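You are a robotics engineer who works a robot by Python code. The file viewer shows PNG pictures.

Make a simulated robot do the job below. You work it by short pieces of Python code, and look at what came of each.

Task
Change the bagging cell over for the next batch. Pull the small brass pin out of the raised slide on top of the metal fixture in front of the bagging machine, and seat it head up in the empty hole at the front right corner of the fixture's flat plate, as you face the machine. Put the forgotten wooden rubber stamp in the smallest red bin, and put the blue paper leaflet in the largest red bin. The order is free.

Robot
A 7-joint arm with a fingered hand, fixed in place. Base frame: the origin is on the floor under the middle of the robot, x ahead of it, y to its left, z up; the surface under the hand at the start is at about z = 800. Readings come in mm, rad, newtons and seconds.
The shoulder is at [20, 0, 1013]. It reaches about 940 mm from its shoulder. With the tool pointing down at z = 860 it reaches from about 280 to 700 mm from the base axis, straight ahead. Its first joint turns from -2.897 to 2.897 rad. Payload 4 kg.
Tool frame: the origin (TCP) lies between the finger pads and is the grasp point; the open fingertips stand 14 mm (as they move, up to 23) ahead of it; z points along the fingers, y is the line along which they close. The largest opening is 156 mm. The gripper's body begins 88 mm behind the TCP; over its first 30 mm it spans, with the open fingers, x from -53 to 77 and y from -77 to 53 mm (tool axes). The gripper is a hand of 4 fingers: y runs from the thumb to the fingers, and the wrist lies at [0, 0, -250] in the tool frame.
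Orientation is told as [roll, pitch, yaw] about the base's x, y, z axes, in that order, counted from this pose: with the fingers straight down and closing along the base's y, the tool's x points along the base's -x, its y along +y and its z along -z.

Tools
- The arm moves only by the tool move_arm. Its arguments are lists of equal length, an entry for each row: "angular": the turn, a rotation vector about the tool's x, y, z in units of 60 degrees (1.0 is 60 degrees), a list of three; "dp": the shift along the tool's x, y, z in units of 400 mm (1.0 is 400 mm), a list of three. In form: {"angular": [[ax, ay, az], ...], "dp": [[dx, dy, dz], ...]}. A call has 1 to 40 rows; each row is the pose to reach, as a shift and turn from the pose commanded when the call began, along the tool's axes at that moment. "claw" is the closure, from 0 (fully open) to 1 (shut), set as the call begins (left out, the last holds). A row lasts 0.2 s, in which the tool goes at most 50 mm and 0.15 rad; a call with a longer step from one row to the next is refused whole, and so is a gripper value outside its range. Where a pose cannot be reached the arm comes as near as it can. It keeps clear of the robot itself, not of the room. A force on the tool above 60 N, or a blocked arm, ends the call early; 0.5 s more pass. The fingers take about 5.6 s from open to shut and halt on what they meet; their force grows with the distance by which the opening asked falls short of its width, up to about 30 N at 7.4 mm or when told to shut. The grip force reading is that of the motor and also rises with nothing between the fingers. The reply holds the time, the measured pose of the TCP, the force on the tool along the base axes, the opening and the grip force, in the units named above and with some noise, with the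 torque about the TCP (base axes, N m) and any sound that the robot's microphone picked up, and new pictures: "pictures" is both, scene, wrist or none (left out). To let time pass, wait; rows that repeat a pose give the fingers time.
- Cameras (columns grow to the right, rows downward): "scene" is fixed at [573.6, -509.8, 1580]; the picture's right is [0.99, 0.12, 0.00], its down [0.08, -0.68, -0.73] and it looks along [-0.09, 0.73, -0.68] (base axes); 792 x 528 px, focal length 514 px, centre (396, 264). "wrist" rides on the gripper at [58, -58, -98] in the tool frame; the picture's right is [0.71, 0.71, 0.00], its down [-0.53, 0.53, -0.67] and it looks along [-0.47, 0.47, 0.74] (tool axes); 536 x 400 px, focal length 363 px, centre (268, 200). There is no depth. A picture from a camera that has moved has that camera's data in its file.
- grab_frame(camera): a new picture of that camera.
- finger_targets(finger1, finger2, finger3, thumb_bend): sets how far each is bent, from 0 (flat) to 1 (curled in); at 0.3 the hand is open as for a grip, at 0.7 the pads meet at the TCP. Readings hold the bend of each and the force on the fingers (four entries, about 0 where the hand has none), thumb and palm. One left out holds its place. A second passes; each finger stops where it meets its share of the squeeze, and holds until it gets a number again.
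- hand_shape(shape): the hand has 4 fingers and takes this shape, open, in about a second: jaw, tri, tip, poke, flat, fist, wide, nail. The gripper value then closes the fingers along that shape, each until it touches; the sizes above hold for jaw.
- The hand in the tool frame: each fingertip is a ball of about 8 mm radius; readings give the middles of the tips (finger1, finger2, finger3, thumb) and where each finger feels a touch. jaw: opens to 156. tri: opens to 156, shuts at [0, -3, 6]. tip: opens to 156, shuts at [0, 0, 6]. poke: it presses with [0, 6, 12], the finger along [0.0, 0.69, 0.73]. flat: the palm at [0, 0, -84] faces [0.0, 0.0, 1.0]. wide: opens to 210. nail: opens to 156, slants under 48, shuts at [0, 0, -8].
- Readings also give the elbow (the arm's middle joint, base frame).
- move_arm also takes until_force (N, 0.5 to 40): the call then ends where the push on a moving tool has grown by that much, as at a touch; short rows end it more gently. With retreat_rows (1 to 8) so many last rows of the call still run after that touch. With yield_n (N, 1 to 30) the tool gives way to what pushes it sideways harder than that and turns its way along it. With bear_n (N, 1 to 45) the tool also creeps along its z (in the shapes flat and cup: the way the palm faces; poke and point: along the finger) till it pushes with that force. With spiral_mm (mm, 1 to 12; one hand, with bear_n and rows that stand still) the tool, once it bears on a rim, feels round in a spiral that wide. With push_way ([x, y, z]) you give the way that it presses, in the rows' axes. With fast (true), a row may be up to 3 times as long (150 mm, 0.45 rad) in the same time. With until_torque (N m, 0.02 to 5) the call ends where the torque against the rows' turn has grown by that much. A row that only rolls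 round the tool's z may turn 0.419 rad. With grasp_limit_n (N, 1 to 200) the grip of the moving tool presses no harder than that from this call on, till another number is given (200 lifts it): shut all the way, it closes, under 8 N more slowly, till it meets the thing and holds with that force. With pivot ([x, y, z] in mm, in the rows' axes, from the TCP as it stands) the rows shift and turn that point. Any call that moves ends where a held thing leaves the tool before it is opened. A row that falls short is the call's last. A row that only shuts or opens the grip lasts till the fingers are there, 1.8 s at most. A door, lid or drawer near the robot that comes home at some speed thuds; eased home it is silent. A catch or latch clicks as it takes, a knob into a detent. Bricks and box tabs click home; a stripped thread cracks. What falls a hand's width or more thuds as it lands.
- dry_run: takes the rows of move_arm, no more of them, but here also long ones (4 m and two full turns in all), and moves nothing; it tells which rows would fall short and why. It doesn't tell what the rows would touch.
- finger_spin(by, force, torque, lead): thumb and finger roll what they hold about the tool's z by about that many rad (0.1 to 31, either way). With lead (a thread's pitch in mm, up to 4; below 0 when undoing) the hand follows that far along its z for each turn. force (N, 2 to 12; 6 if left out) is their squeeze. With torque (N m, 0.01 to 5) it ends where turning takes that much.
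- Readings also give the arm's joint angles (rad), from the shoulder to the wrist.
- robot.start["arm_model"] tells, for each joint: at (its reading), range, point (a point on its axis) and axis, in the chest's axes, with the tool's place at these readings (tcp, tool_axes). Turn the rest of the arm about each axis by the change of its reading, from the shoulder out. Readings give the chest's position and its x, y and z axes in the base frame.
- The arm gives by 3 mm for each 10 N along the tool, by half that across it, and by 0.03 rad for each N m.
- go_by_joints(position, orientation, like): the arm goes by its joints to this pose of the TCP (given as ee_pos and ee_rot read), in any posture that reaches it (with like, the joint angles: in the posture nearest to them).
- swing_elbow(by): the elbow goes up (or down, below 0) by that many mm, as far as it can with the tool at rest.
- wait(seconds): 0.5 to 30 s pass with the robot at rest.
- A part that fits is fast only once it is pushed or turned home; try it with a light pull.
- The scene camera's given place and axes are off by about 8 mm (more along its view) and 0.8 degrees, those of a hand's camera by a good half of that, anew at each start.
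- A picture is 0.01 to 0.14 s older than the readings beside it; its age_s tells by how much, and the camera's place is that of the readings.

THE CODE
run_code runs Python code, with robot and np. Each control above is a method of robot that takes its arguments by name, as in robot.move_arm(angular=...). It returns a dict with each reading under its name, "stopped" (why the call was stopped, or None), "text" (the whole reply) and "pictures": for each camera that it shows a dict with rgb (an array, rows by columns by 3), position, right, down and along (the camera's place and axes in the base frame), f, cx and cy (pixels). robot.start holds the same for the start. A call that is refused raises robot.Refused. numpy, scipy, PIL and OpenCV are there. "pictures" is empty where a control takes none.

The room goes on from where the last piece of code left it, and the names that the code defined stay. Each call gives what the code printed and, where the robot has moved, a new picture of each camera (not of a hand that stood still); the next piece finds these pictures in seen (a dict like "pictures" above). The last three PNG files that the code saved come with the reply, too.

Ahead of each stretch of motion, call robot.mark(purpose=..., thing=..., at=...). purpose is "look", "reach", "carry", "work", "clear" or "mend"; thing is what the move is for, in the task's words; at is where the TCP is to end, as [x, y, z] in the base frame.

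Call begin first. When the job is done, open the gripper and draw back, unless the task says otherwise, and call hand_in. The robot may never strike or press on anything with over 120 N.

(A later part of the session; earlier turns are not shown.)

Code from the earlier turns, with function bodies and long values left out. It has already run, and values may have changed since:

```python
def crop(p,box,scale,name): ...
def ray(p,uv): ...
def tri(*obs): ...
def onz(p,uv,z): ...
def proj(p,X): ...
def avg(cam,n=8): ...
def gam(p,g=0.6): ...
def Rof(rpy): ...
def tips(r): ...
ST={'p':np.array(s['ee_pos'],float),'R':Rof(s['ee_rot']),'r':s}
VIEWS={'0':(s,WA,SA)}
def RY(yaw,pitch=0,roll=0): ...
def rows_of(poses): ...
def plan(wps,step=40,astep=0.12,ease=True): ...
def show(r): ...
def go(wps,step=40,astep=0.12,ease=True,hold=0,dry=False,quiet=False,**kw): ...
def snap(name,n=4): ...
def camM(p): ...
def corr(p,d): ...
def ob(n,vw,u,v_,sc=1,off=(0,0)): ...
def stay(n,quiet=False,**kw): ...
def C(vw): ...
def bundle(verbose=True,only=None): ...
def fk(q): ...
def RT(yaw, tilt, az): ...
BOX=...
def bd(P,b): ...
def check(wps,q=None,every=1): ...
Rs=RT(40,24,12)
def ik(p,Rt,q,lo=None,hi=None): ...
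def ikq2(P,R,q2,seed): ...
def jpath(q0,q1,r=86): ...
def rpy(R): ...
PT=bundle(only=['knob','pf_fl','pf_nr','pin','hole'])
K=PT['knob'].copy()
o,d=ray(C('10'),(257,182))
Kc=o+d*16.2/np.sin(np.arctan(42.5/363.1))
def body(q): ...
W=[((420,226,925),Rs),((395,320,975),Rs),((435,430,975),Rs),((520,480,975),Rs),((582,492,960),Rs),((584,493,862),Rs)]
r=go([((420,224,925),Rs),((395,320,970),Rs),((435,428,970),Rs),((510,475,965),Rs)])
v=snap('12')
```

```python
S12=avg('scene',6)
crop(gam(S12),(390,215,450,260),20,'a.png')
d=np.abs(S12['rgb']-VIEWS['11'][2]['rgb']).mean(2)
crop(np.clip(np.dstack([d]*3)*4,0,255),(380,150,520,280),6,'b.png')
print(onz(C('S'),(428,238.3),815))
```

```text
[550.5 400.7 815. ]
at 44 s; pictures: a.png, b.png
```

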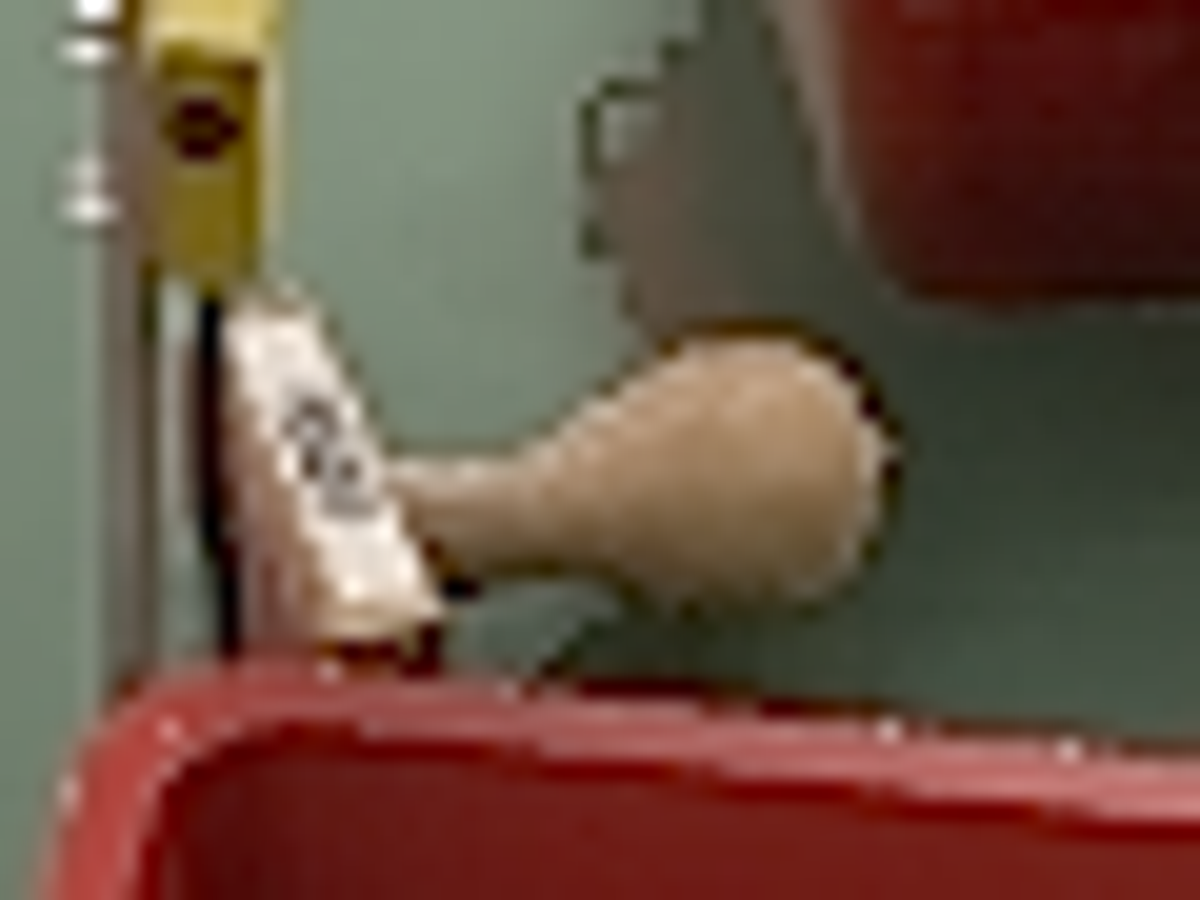

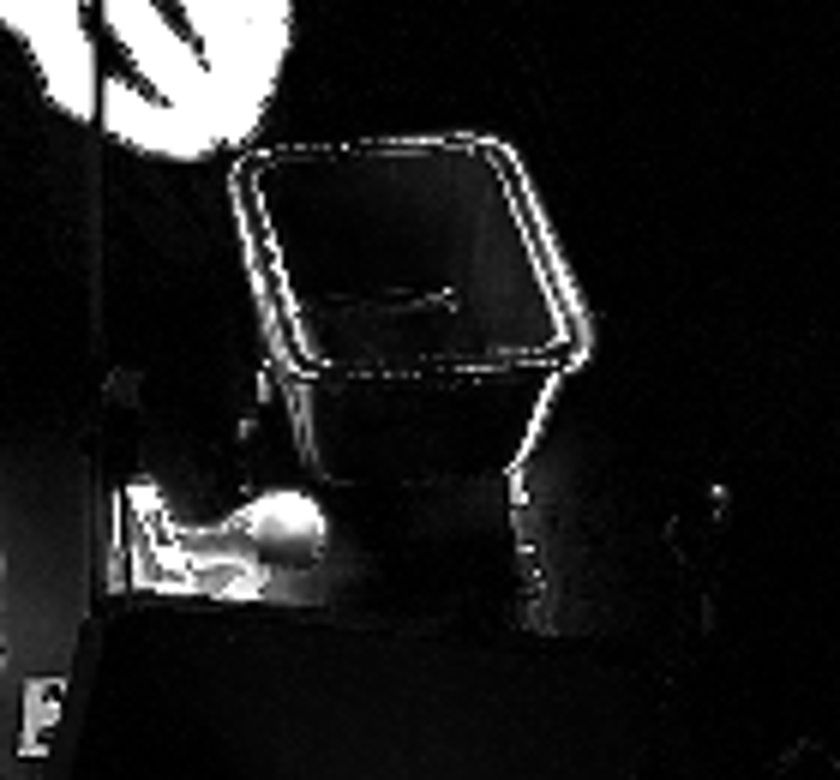

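```python
f20=lambda a:np.array(a)/20+[390,215]
cs=np.array([onz(C('S'),f20(a),829) for a in[(445,618),(322,645),(305,290),(205,312)]]);print(cs,cs.mean(0))
kn=onz(C('S'),f20((748,470)),815);print(kn,np.degrees(np.arctan2(*(kn-cs.mean(0))[1::-1])))
f4=lambda a:np.array(a)/4+[250,20]
print('rim',[onz(C('S'),f4(a),878) for a in[(718,778),(917,762),(858,608),(675,625)]])
print('rim w',[onz(C('12'),np.array(a)/3,878) for a in[(292,90),(480,385),(330,90),(497,380),(740,0),(860,350),(787,0),(895,345),(770,582)]])
print('floor w',[onz(C('12'),np.array(a)/3,803) for a in[(565,15),(722,365)]])
def seg(a,b,n=25): return np.linspace(a,b,n)
def rimpts(c,az,hw,hl,z):
    u=np.array([np.cos(np.radians(az)),np.sin(np.radians(az)),0]);w=np.array([-u[1],u[0],0]);c=np.array([c[0],c[1],z])
    K=[c+u*hw*a+w*hl*b for a,b in[(1,1),(1,-1),(-1,-1),(-1,1),(1,1)]]
    return np.vstack([seg(K[i],K[i+1],40) for i in range(4)])
PC={'sbin':np.vstack([rimpts((587,500),12,57,78,878),rimpts((587,500),12,49,70,878),rimpts((587,500),12,45,65,845),rimpts((587,500),12,41,61,810)])}
TIPR=[34]
def body(q):
    x,R,pts,axs=fk(q);L=lambda a,b,n=12:np.linspace(a,b,n);t=TIPR[0];pip=44+0.45*t
    fing=np.vstack([np.vstack([L(u*40+[0,0,-90],u*pip+[0,0,-37],6),L(u*pip+[0,0,-37],u*(t+14)+[0,0,-10],4),L(u*(t+14)+[0,0,-10],u*t+[0,0,6],3)]) for u in np.array([[1,0,0],[0,1,0],[-1,0,0],[0,-1,0.]])])
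    return {'fore':(L(pts[4],pts[5],20),45),'wrist':(L(pts[5]-axs[5]*10,pts[5]+axs[5]*10),52),'elbow':(L(pts[3],pts[4]),70),'neck':(L(pts[5],x-R[:,2]*150),45),'palm':(L(x-R[:,2]*135,x-R[:,2]*105),56),'fing':(x+fing@R.T,11),'cam':(L(x+R@[58,-58,-98],x+R@[64,-64,-108]),20)}
def check(wps,q=None,every=1,lim=60):
    q=np.array(ST['r']['joint angles'] if q is None else q)
    for i,(p,R) in enumerate(plan(wps)):
        q,e=ik(p,R,q);B=body(q)
        m={k:min((round(float(bd(P,b).min()-rad)),n) for n,(P,rad) in B.items()) for k,b in BOX.items()}
        m.update({k:min((round(float(np.linalg.norm(P[:,None]-c[None],axis=2).min()-rad)),n) for n,(P,rad) in B.items()) for k,c in PC.items()})
        if i%every==0: print(p.round(),q.round(2),round(e,3),{k:a for k,a in m.items() if a[0]<lim})
    return q
G=np.array([cs.mean(0)[0],cs.mean(0)[1],822]);Rg=RT(155,17,-45)
W=[((485,455,950),RT(105,21,-15)),((475,425,925),RT(145,18,-40)),(G-Rg[:,2]*65,Rg),(G,Rg)]
q=check(W);go(W,dry=True)
```

```text
[[517.6 353.5 829. ]
 [504.4 347.3 829. ]
 [496.2 410.  829. ]
 [485.  404.6 829. ]] [500.8  378.85 829.  ]
[549.2 399.8 815. ] 23.405433584425484
rim [array([550.8, 409.2, 878. ]), array([662.5, 436.6, 878. ]), array([626.6, 593.6, 878. ]), array([514.1, 561.8, 878. ])]
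rim w [array([652.8, 465.1, 878. ]), array([632.5, 534.7, 878. ]), array([642.4, 464.5, 878. ]), array([626.5, 532.1, 878. ]), array([547.3, 444.6, 878. ]), array([531.1, 507.6, 878. ]), array([539.1, 444.3, 878. ]), array([523.7, 505.3, 878. ]), array([560.6, 582.3, 878. ])]
floor w [array([635.8, 476.3, 803. ]), array([609.1, 575.6, 803. ])]
[507. 477. 962.] [-0.37  0.89  0.97  1.11  2.08 -1.25  2.12] 0.0 {'post': (40, 'cam'), 'col': (36, 'wrist')}
[506. 476. 962.] [-0.37  0.89  0.98  1.1   2.08 -1.27  2.04] 0.001 {'post': (38, 'cam'), 'col': (34, 'wrist')}
[503. 475. 961.] [-0.38  0.9   0.99  1.08  2.08 -1.3   1.92] 0.0 {'post': (38, 'cam'), 'col': (31, 'wrist')}
[501. 474. 961.] [-0.38  0.91  1.    1.07  2.07 -1.33  1.81] 0.0 {'post': (39, 'cam'), 'col': (29, 'wrist')}
[498. 472. 960.] [-0.39  0.92  1.    1.06  2.07 -1.35  1.7 ] 0.0 {'post': (42, 'cam'), 'col': (27, 'wrist')}
[496. 470. 959.] [-0.39  0.93  1.01  1.05  2.06 -1.38  1.59] 0.001 {'post': (46, 'cam'), 'col': (25, 'wrist')}
[494. 467. 957.] [-0.4   0.93  1.01  1.05  2.05 -1.4   1.48] 0.001 {'post': (52, 'cam'), 'col': (22, 'wrist')}
[491. 465. 956.] [-0.4   0.94  1.02  1.04  2.04 -1.42  1.37] 0.001 {'post': (58, 'cam'), 'col': (20, 'wrist')}
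[489. 462. 954.] [-0.4   0.94  1.02  1.05  2.03 -1.44  1.26] 0.001 {'col': (18, 'wrist')}
[487. 459. 952.] [-0.41  0.95  1.03  1.05  2.02 -1.46  1.16] 0.001 {'col': (16, 'wrist')}
[486. 456. 951.] [-0.41  0.95  1.03  1.06  2.   -1.47  1.06] 0.001 {'col': (14, 'wrist')}
[484. 453. 949.] [-0.41  0.96  1.04  1.05  2.   -1.49  0.94] 0.0 {'col': (14, 'wrist')}
[482. 450. 947.] [-0.41  0.97  1.05  1.04  2.01 -1.52  0.82] 0.0 {'col': (14, 'wrist')}
[479. 446. 944.] [-0.41  0.98  1.06  1.03  2.01 -1.54  0.71] 0.0 {'col': (14, 'wrist')}
[478. 442. 940.] [-0.4   0.99  1.06  1.02  2.01 -1.56  0.59] 0.0 {'col': (14, 'wrist'), 'sbin': (57, 'fing')}
[476. 437. 936.] [-0.4   1.    1.07  1.02  2.01 -1.58  0.48] 0.0 {'col': (15, 'wrist'), 'sbin': (54, 'fing')}
[475. 431. 930.] [-0.39  1.01  1.07  1.03  2.   -1.6   0.37] 0.0 {'col': (17, 'wrist'), 'sbin': (50, 'fing')}
[476. 420. 921.] [-0.36  1.02  1.08  1.06  2.   -1.6   0.26] 0.0 {'post': (59, 'fing'), 'col': (24, 'wrist'), 'sbin': (45, 'fing')}
[485. 397. 894.] [-0.29  1.03  1.09  1.15  1.99 -1.55  0.17] 0.0 {'post': (31, 'fing'), 'sensor': (38, 'fing'), 'col': (48, 'wrist'), 'sbin': (30, 'fing')}
[493. 384. 859.] [-0.25  1.07  1.07  1.2   1.97 -1.49  0.15] 0.0 {'post': (14, 'fing'), 'sensor': (29, 'fing'), 'sbin': (18, 'fing')}
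[498. 380. 835.] [-0.24  1.1   1.05  1.21  1.95 -1.45  0.16] 0.0 {'post': (7, 'fing'), 'sensor': (28, 'palm'), 'sbin': (17, 'fing')}
[501. 379. 822.] [-0.24  1.11  1.04  1.21  1.94 -1.43  0.16] 0.001 {'post': (6, 'fing'), 'sensor': (27, 'palm'), 'sbin': (20, 'fing')}
22 every row is in reach
fingertips at the last pose, as now bent (base frame): [[513.0, 372.0, 820.0], [498.0, 368.0, 818.0], [492.0, 381.0, 813.0], [507.0, 386.0, 816.0]]
at 44 s; pictures: scene, wrist
```

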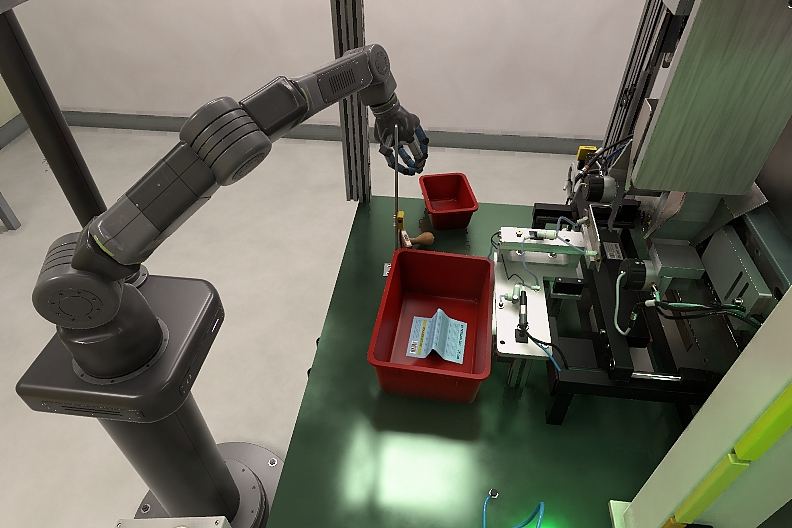

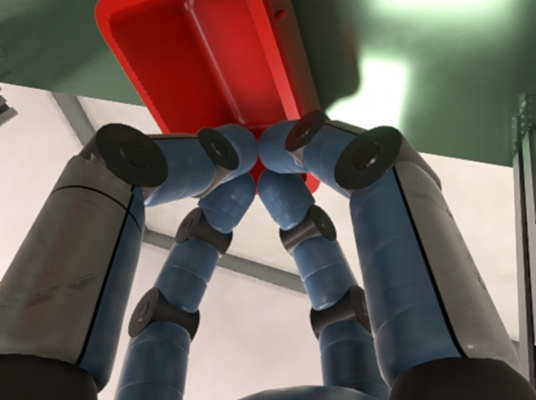

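```python
BOX['post']=([486,279,800],[491,322,1150]);BOX['sensor']=([482,285,920],[503,318,960])
PC={'sbin':np.vstack([rimpts((588,502),14.5,57,79,877),rimpts((588,502),14.5,49,71,877),rimpts((588,502),14.5,45,65,845),rimpts((588,502),14.5,41,61,810)])}
G=np.array([499,378,822.]);Rg=RT(154,16,-35)
W=[((497,455,950),RT(100,20,12)),((487,415,915),RT(146,17,-15)),(G-Rg[:,2]*50,Rg),(G,Rg)]
q=check(W,lim=45)
robot.mark(purpose='mend',thing='wooden rubber stamp',at=G.tolist())
r=go(W[:3],claw=0.64,astep=0.135,step=30)
v=snap('13');crop(gam(v[1]),(0,0,536,400),3,'a.png');crop(gam(v[2]),(330,120,500,280),6,'b.png')
```

```text
[508. 477. 962.] [-0.36  0.88  0.97  1.11  2.08 -1.24  2.12] 0.0 {'post': (40, 'cam'), 'col': (37, 'wrist')}
[507. 476. 962.] [-0.36  0.89  0.98  1.12  2.08 -1.25  2.04] 0.0 {'post': (37, 'cam'), 'col': (38, 'wrist')}
[506. 475. 961.] [-0.34  0.89  1.    1.12  2.08 -1.25  1.93] 0.001 {'post': (34, 'cam'), 'col': (40, 'wrist')}
[505. 473. 960.] [-0.33  0.89  1.01  1.13  2.07 -1.26  1.81] 0.001 {'post': (34, 'cam'), 'col': (42, 'wrist')}
[503. 470. 959.] [-0.32  0.9   1.03  1.14  2.07 -1.26  1.69] 0.001 {'post': (35, 'cam'), 'col': (44, 'wrist')}
[502. 468. 958.] [-0.31  0.9   1.05  1.15  2.06 -1.27  1.58] 0.001 {'post': (38, 'cam')}
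[501. 465. 956.] [-0.29  0.9   1.06  1.16  2.06 -1.27  1.47] 0.001 {'post': (43, 'cam')}
[500. 462. 954.] [-0.28  0.91  1.07  1.17  2.05 -1.28  1.35] 0.001 {}
[498. 458. 952.] [-0.27  0.91  1.09  1.18  2.05 -1.29  1.24] 0.001 {}
[497. 455. 950.] [-0.26  0.91  1.1   1.2   2.04 -1.29  1.13] 0.001 {}
[495. 451. 948.] [-0.26  0.92  1.11  1.19  2.04 -1.32  1.01] 0.0 {}
[494. 448. 945.] [-0.26  0.93  1.12  1.18  2.03 -1.34  0.89] 0.0 {}
[492. 443. 942.] [-0.26  0.94  1.12  1.18  2.03 -1.37  0.78] 0.0 {}
[490. 438. 937.] [-0.25  0.95  1.13  1.18  2.02 -1.39  0.67] 0.0 {}
[489. 432. 932.] [-0.25  0.96  1.13  1.19  2.01 -1.4   0.56] 0.0 {}
[487. 425. 925.] [-0.24  0.96  1.14  1.21  2.   -1.41  0.46] 0.0 {}
[487. 416. 916.] [-0.22  0.97  1.14  1.24  1.99 -1.42  0.36] 0.0 {'sbin': (40, 'fing')}
[487. 398. 894.] [-0.21  1.    1.13  1.26  1.98 -1.44  0.26] 0.0 {'post': (33, 'fing'), 'sensor': (35, 'fing'), 'sbin': (32, 'fing')}
[489. 383. 859.] [-0.19  1.04  1.1   1.29  1.96 -1.43  0.2 ] 0.0 {'post': (18, 'fing'), 'sensor': (27, 'palm'), 'sbin': (27, 'fing')}
[495. 379. 834.] [-0.19  1.07  1.08  1.3   1.94 -1.39  0.21] 0.0 {'post': (10, 'fing'), 'sensor': (22, 'palm'), 'sbin': (22, 'fing')}
[499. 378. 822.] [-0.19  1.09  1.06  1.29  1.93 -1.37  0.21] 0.001 {'post': (7, 'fing'), 'sensor': (21, 'palm'), 'sbin': (24, 'fing')}
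t: 47.9
ee_pos: [487.9, 383.6, 870.7]
ee_rot: [0.047, 0.275, 2.691]
wrist_force: [0.5, -0.1, -0.7]
moment: [-0.01, 0.02, 0.0]
grip_width: 56.0
gripper_force: 0.0
shape: jaw
bend: [0.56, 0.56, 0.56, 0.56]
finger forces: [0.0, 0.0, 0.0, 0.0, 0.1, 0.0]
fingertips: [[35.7, 0.3, 6.3], [-0.4, 36.1, 5.6], [-36.4, -0.8, 6.0], [0.1, -36.3, 6.3]]
joint angles: [-0.199, 1.016, 1.091, 1.281, 1.988, -1.433, 0.194]
elbow: [293.9, 90.7, 1171.7]
joints allow a turn about the tool's z of: [2.967, -3.142]
chest position: [-0.0, -0.0, 1012.8]
chest axes: [[1.0, 0.0, 0.0], [0.0, 1.0, 0.0], [0.0, 0.0, 1.0]]
at 48 s; pictures: scene, wrist, a.png, b.png
```

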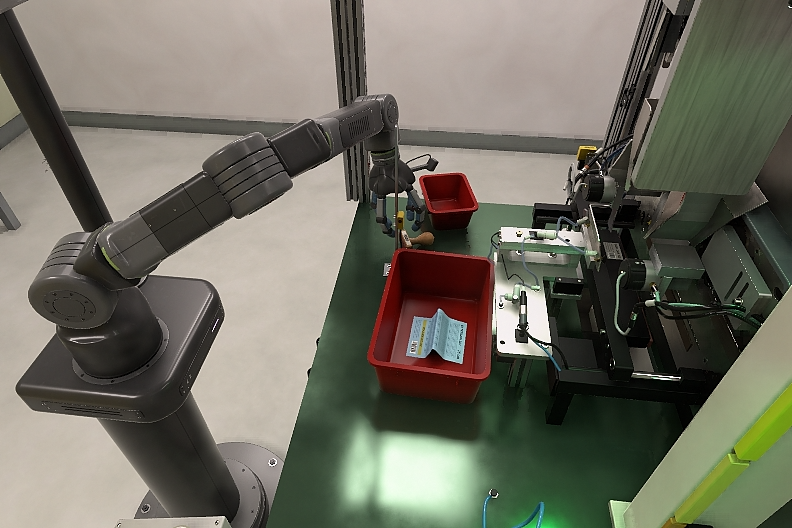

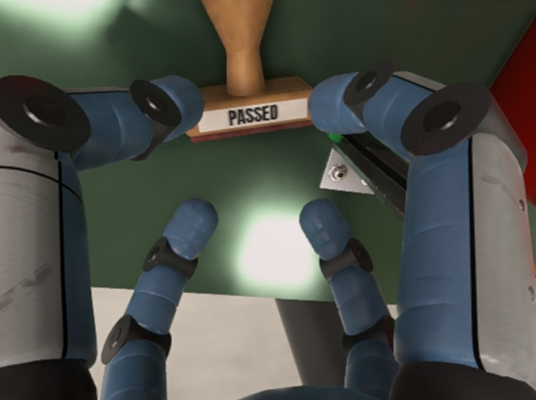

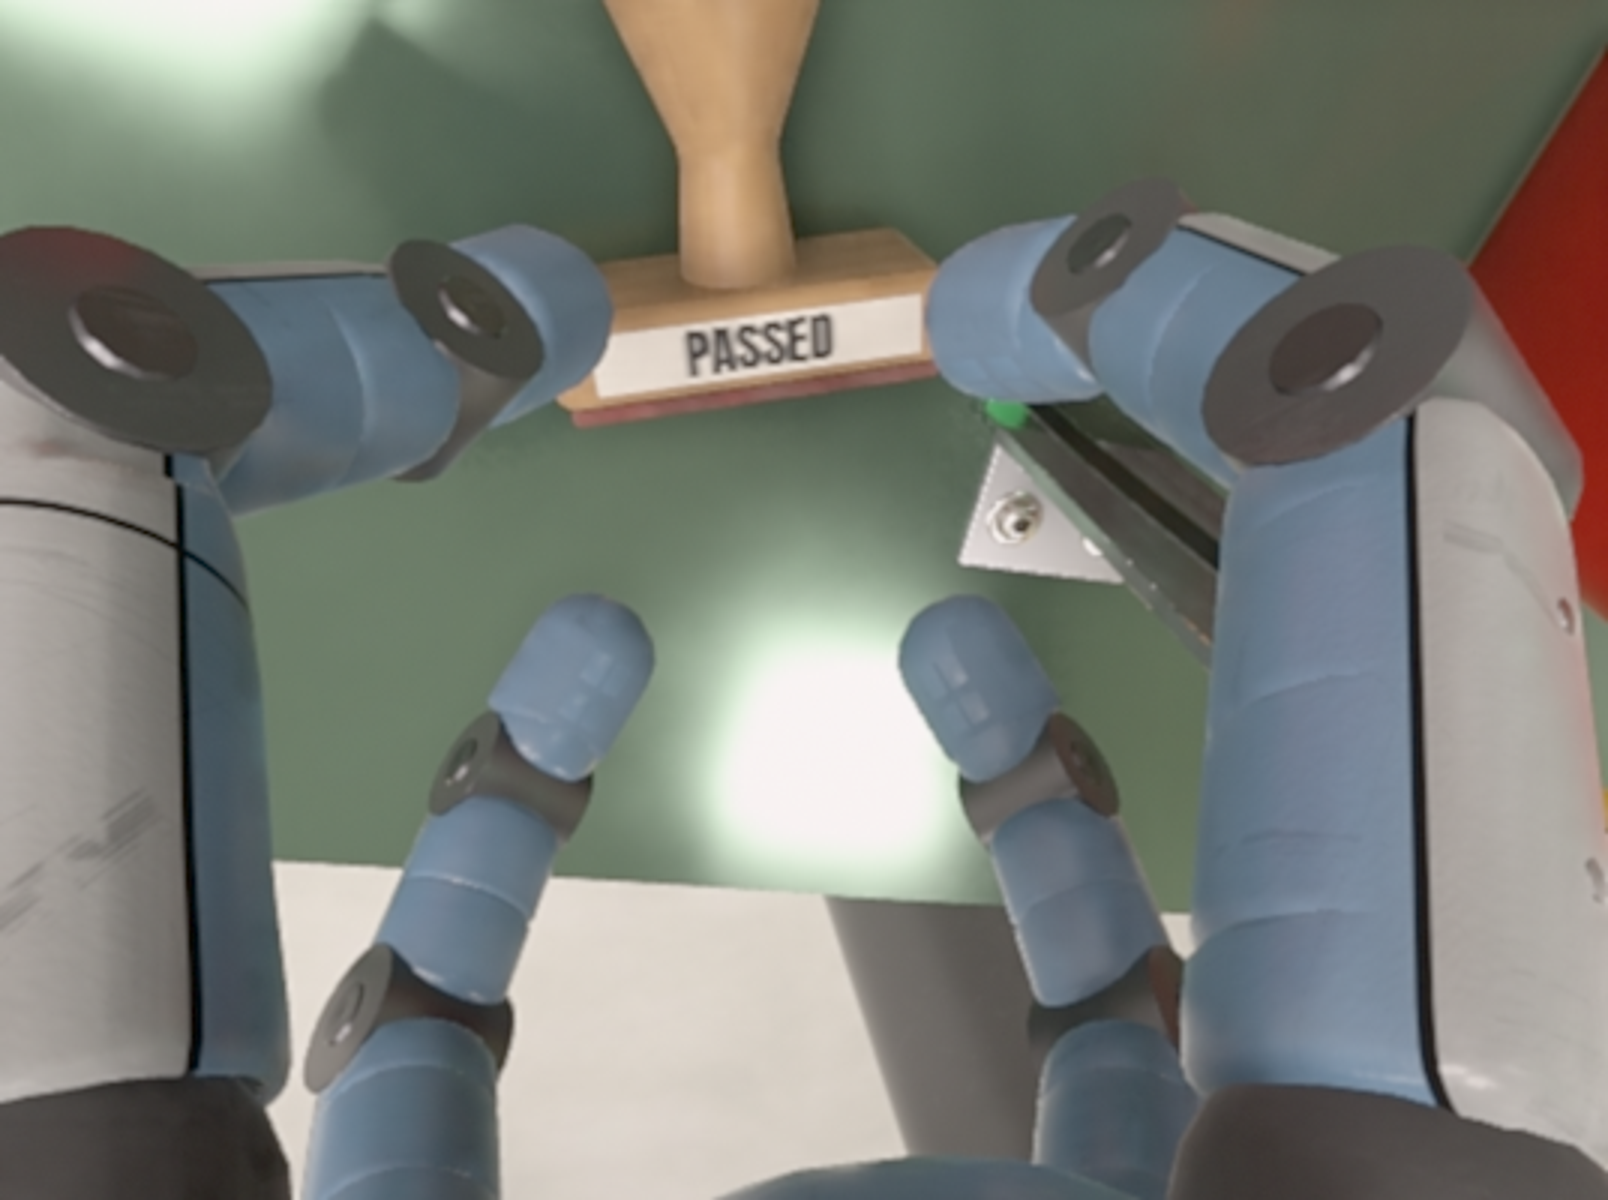

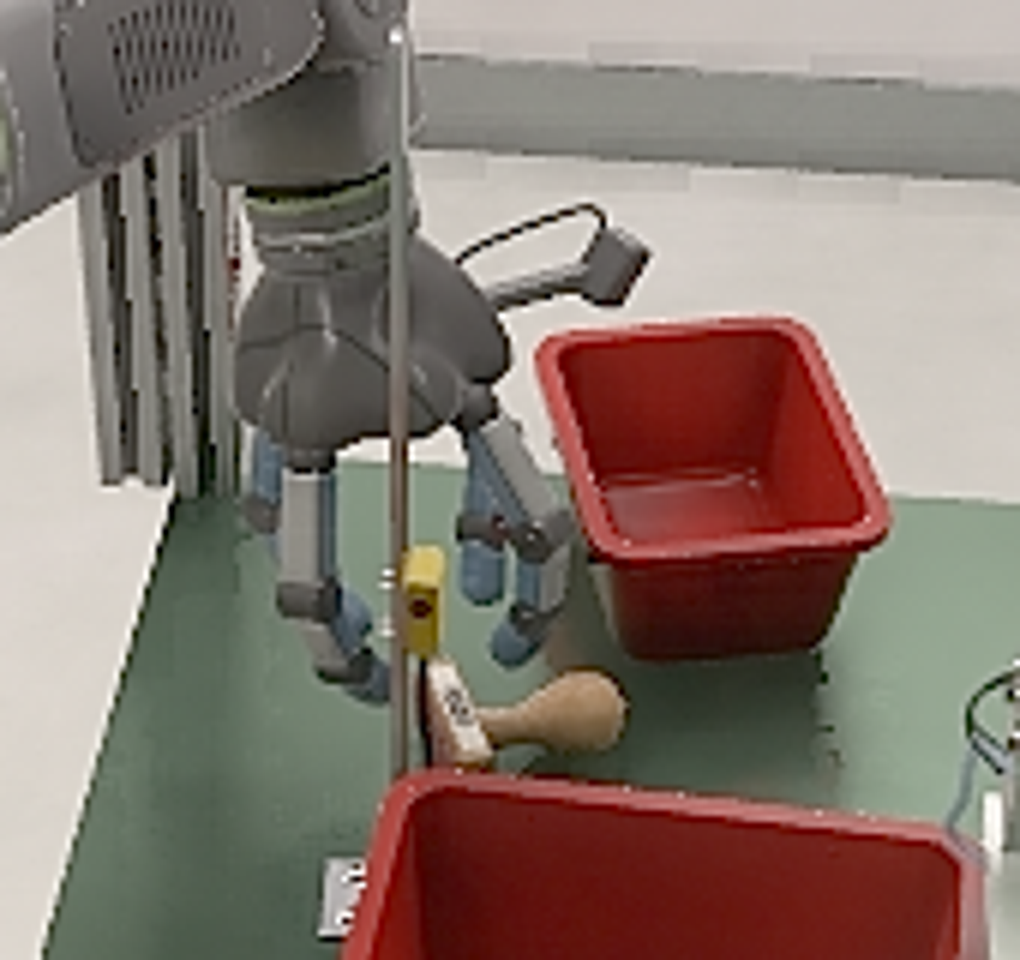

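```python
ob('pf_fl','13',958,563,3)
ob('lab','13',759,346,3);ob('lab','S',325,458,20,(390,215))
PT=bundle(only=['lab','pf_fl','knob','pin','hole'])
L=np.array([onz(C('13'),np.array(a)/3,829) for a in[(597,398),(922,352),(920,293),(759,346),(575,427),(935,377),(757,300)]]);print(L)
print(np.degrees(np.arctan2(*(L[0]-L[1])[1::-1]))-90)
print('neck',onz(C('13'),(738/3,262/3),814.5),onz(C('13'),(680/3,262/3),814.5),onz(C('13'),(795/3,262/3),814.5))
```

```text
w [ 3.79  2.83 -4.85  0.04  0.34 -0.08] s [ 7.210e+00  4.080e+00 -1.276e+01  1.300e-01  1.000e-02  2.700e-01] zT 800.1 cost 17.4
hole [688.7   5.1 943.9] {'S': [-0.0, 0.0], '0': [0.0, 0.0]}
pin [ 716.4  201.4 1009.1] {'S': [0.0, 0.2], '0': [0.1, 0.1]}
knob [426.6 225.5 860.4] {'S': [-0.2, 0.4], '0': [-0.4, 0.1], '7': [0.3, 0.3], '9': [0.2, 0.3], '8': [-0.2, -0.2], '10': [-0.1, -0.1]}
pf_fl [457.6 318.6 801.9] {'S': [0.1, 0.2], '0': [0.1, -0.2], '7': [0.0, -0.5], '9': [-0.2, 0.6], '13': [-0.0, 0.0]}
lab [499.5 380.4 828.6] {'13': [0.0, -0.1], 'S': [-0.3, -0.1]}
{'S0': [1.2, -0.3], 'S1': [0.1, -0.0], 'S2': [0.9, 0.9], 'S3': [-0.4, 0.6], 'S4': [1.8, -0.2], 'S5': [-0.8, -0.6], 'S6': [-0.8, 0.4]}
{'0': [-0.16, -0.04, 0.02, 0.03, -0.03, -0.04], '1': [0.6, -0.01, -0.16, -0.01, 0.12, -0.02], '10': [-0.18, -0.35, -0.02, 0.03, -0.02, 0.0], '13': [0.02, -0.08, -0.02, 0.01, 0.0, 0.0], '2': [-0.22, 0.45, -0.06, -0.06, -0.03, 0.02], '7': [0.07, 0.04, 0.09, -0.0, 0.02, 0.01], '8': [-0.27, -0.21, 0.01, 0.04, -0.05, -0.02], '9': [0.29, 0.3, 0.03, -0.04, 0.04, 0.04]}
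[[486.3 402.  829. ]
 [504.7 355.2 829. ]
 [513.2 358.9 829. ]
 [499.6 380.5 829. ]
 [481.1 404.2 829. ]
 [501.4 351.5 829. ]
 [506.1 382.8 829. ]]
21.462885924719785
neck [507.7 383.5 814.5] [505.4 392.3 814.5] [510.  374.6 814.5]
at 48 s; pictures: none, as the robot has not moved
```

```python
Rg=RT(155,14,-22);G=np.array([497.7,379.8,817.3])-Rg[:,2]*6;TIPR[0]=32
q=check([(G,Rg)],lim=45)
r=go([(G-Rg[:,2]*25,Rg),(G,Rg)],step=5,ease=False,claw=0.69,until_force=4)
v=snap('14');crop(gam(v[1]),(0,0,536,400),2,'a.png')
if not r['stopped']:
    r=stay(2,claw=1.0,grasp_limit_n=9)
    v=snap('15');crop(gam(v[1]),(0,0,536,400),2,'b.png');crop(gam(v[2]),(330,120,500,280),6,'c.png')
```

```text
[490. 385. 858.] [-0.19  1.03  1.09  1.3   1.98 -1.4   0.2 ] 0.001 {'post': (18, 'fing'), 'sensor': (27, 'palm'), 'sbin': (27, 'fing')}
[494. 382. 835.] [-0.16  1.05  1.08  1.34  1.96 -1.33  0.2 ] 0.0 {'post': (13, 'fing'), 'sensor': (20, 'palm'), 'sbin': (23, 'fing')}
[496. 380. 823.] [-0.14  1.07  1.08  1.36  1.95 -1.29  0.21] 0.001 {'post': (10, 'fing'), 'sensor': (16, 'palm'), 'sbin': (26, 'fing')}
t: 50.3
ee_pos: [497.9, 379.0, 825.0]
ee_rot: [-0.012, 0.244, 2.706]
wrist_force: [0.0, 0.6, 0.8]
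moment: [0.01, 0.0, -0.01]
grip_width: 49.0
gripper_force: 0.1
shape: jaw
bend: [0.58, 0.58, 0.58, 0.58]
finger forces: [0.0, 0.0, 0.0, 0.0, 0.1, 0.0]
fingertips: [[31.6, 0.3, 6.0], [0.2, 31.4, 5.8], [-32.4, -0.7, 5.6], [1.2, -32.1, 6.2]]
joint angles: [-0.143, 1.063, 1.077, 1.351, 1.953, -1.297, 0.197]
elbow: [306.8, 74.5, 1157.0]
joints allow a turn about the tool's z of: [2.967, -3.142]
chest position: [-0.0, -0.0, 1012.8]
chest axes: [[1.0, 0.0, 0.0], [0.0, 1.0, 0.0], [0.0, 0.0, 1.0]]
t: 52.5
ee_pos: [497.9, 379.0, 824.8]
ee_rot: [-0.012, 0.244, 2.706]
wrist_force: [0.2, -0.1, 0.2]
mean force: [-0.22, -0.03, 0.26]
moment: [0.02, 0.01, 0.0]
grip_width: 25.2
gripper_force: 8.7
shape: jaw
bend: [0.64, 0.65, 0.65, 0.64]
finger forces: [7.9, 5.5, 7.8, 0.1, 8.4, 0.1]
fingertips: [[19.3, 0.2, 6.2], [-1.9, 19.2, 5.6], [-18.9, 2.5, 4.6], [-0.4, -18.8, 6.2]]
touch: [[15.2, -0.1, 5.4], [2.0, 15.0, 5.6], [-15.7, -1.0, 8.3], [-2.9, -14.0, 6.9]]
joint angles: [-0.141, 1.063, 1.077, 1.353, 1.953, -1.295, 0.197]
elbow: [306.8, 74.5, 1157.0]
joints allow a turn about the tool's z of: [2.967, -3.142]
chest position: [-0.0, -0.0, 1012.8]
chest axes: [[1.0, 0.0, 0.0], [0.0, 1.0, 0.0], [0.0, 0.0, 1.0]]
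at 53 s; pictures: scene, wrist, a.png, b.png, c.png
```

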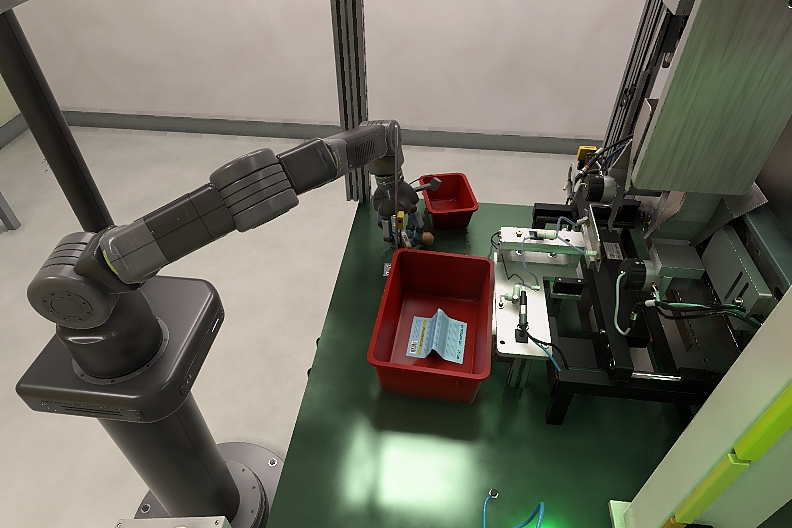

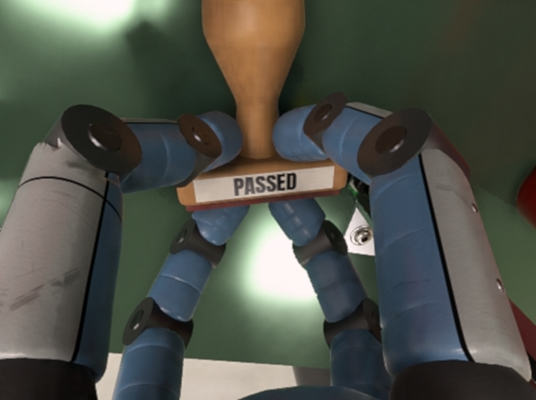

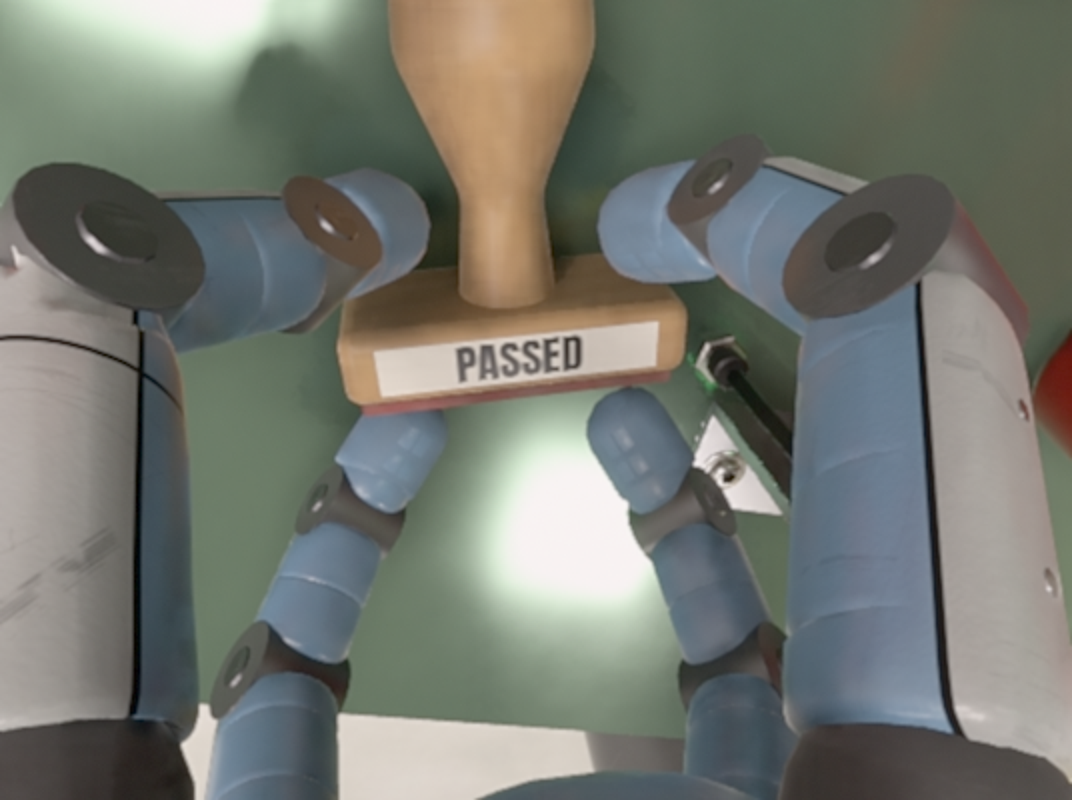

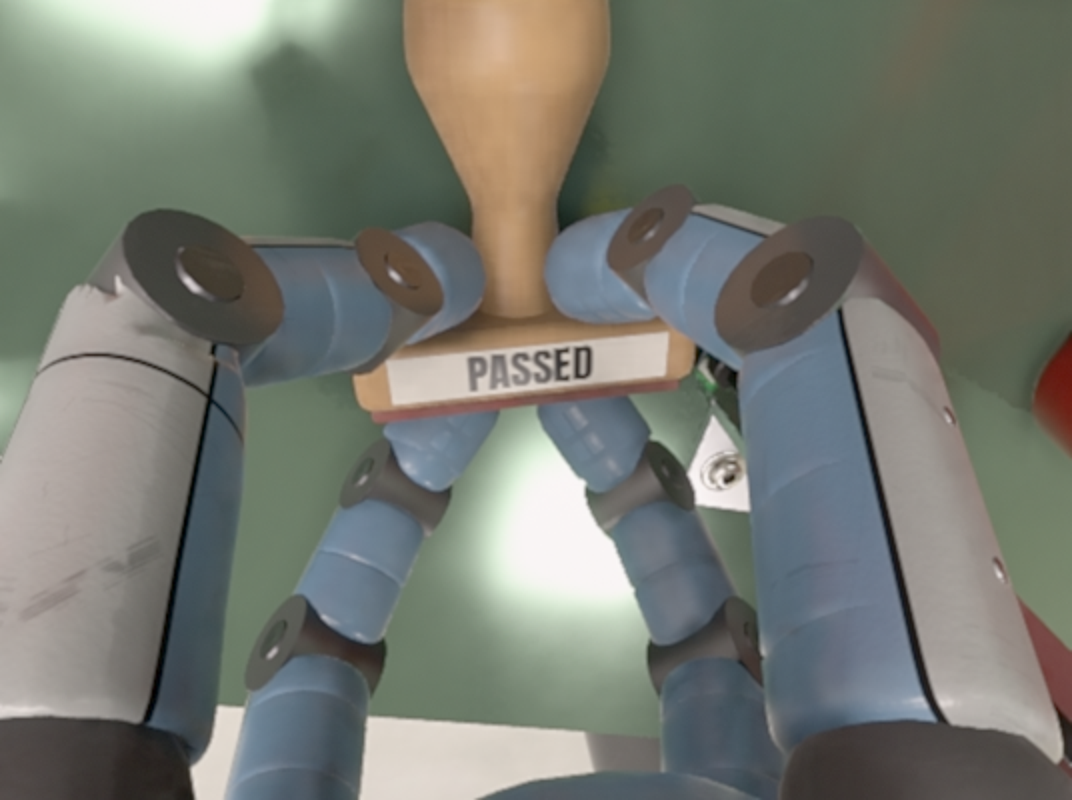

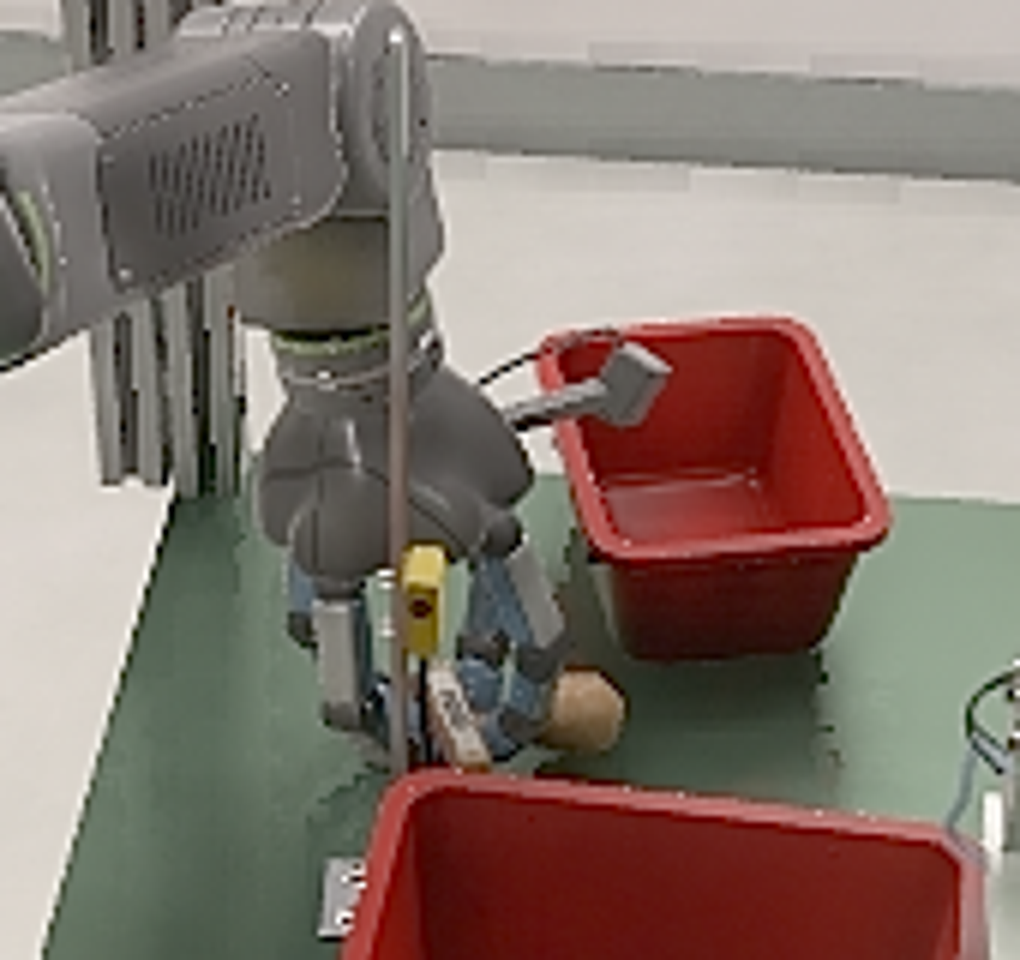

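```python
robot.mark(purpose='carry',thing='wooden rubber stamp',at=[600,480,865])
TIPR[0]=20
Rb=RT(238,21,22)
W=[((492,379,840),Rg),((474,380,875),Rg),((478,395,920),RT(165,15,0)),((520,440,930),RT(200,19,18)),((596,478,922),Rb),((600,480,865),Rb)]
q=check(W,lim=45)
r=go(W[:2],step=18)
v=snap('16');crop(gam(v[1]),(0,0,536,400),2,'a.png')
```

```text
[493. 379. 835.] [-0.13  1.04  1.09  1.37  1.96 -1.31  0.2 ] 0.001 {'post': (13, 'palm'), 'sensor': (16, 'palm'), 'sbin': (28, 'fing')}
[482. 379. 857.] [-0.12  1.    1.12  1.39  1.99 -1.33  0.21] 0.0 {'post': (16, 'palm'), 'sensor': (19, 'palm'), 'sbin': (42, 'fing')}
[474. 382. 891.] [-0.1   0.95  1.17  1.41  2.02 -1.35  0.16] 0.0 {'post': (21, 'palm'), 'sensor': (28, 'fing')}
[477. 393. 918.] [-0.08  0.93  1.21  1.4   2.02 -1.35  0.05] 0.0 {'post': (24, 'palm'), 'sensor': (27, 'fing')}
[481. 402. 923.] [-0.08  0.94  1.23  1.38  2.   -1.34 -0.06] 0.0 {'post': (25, 'fing'), 'sensor': (26, 'fing')}
[488. 411. 926.] [-0.1   0.95  1.24  1.35  1.98 -1.33 -0.17] 0.0 {'post': (26, 'fing'), 'sensor': (28, 'fing')}
[496. 419. 928.] [-0.11  0.97  1.24  1.31  1.96 -1.33 -0.29] 0.0 {'post': (32, 'fing'), 'sensor': (36, 'fing')}
[504. 428. 929.] [-0.13  1.    1.25  1.27  1.94 -1.32 -0.42] 0.0 {'post': (39, 'fore'), 'sensor': (44, 'fing')}
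[514. 435. 930.] [-0.14  1.02  1.25  1.23  1.92 -1.32 -0.55] 0.0 {'post': (33, 'fore'), 'sbin': (44, 'fing')}
[524. 443. 930.] [-0.17  1.05  1.25  1.18  1.9  -1.32 -0.68] 0.0 {'post': (27, 'fore'), 'sbin': (39, 'fing')}
[538. 451. 930.] [-0.21  1.08  1.25  1.09  1.88 -1.33 -0.83] 0.0 {'post': (20, 'fore'), 'sbin': (34, 'fing')}
[554. 459. 929.] [-0.25  1.12  1.24  0.99  1.87 -1.34 -1.  ] 0.0 {'post': (12, 'fore'), 'sbin': (29, 'fing')}
[570. 466. 928.] [-0.31  1.15  1.23  0.87  1.85 -1.35 -1.17] 0.0 {'post': (5, 'fore'), 'sbin': (28, 'fing')}
[584. 472. 926.] [-0.36  1.19  1.23  0.75  1.84 -1.35 -1.34] 0.0 {'post': (1, 'fore'), 'sbin': (33, 'fing')}
[593. 477. 923.] [-0.4   1.22  1.23  0.66  1.83 -1.36 -1.5 ] 0.0 {'post': (-2, 'fore'), 'sbin': (37, 'fing')}
[599. 479. 902.] [-0.4   1.26  1.22  0.65  1.81 -1.32 -1.55] 0.0 {'post': (-4, 'fore'), 'sbin': (23, 'fing')}
[600. 480. 878.] [-0.39  1.28  1.21  0.69  1.8  -1.28 -1.52] 0.0 {'post': (-6, 'fore'), 'sbin': (8, 'fing')}
[600. 480. 865.] [-0.38  1.29  1.2   0.71  1.8  -1.26 -1.51] 0.001 {'post': (-7, 'fore'), 'sbin': (-1, 'fing')}
t: 54.4
ee_pos: [474.4, 379.3, 875.1]
ee_rot: [-0.012, 0.242, 2.706]
wrist_force: [-0.2, 0.4, 0.7]
moment: [0.01, 0.02, -0.02]
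grip_width: 24.3
gripper_force: 9.1
shape: jaw
bend: [0.64, 0.65, 0.65, 0.64]
finger forces: [9.1, 6.4, 9.4, 0.1, 9.9, 0.0]
fingertips: [[19.8, -1.0, 6.2], [-1.1, 19.3, 4.4], [-19.8, 2.0, 6.1], [-0.4, -18.8, 6.2]]
touch: [[14.5, 0.1, 5.8], [3.7, 14.1, 7.1], [-16.9, -2.2, 8.7], [-2.1, -14.6, 5.7]]
joint angles: [-0.106, 0.981, 1.155, 1.401, 1.997, -1.367, 0.213]
elbow: [296.9, 60.9, 1182.6]
joints allow a turn about the tool's z of: [2.967, -3.142]
chest position: [-0.0, -0.0, 1012.8]
chest axes: [[1.0, 0.0, 0.0], [0.0, 1.0, 0.0], [0.0, 0.0, 1.0]]
at 54 s; pictures: scene, wrist, a.png
```

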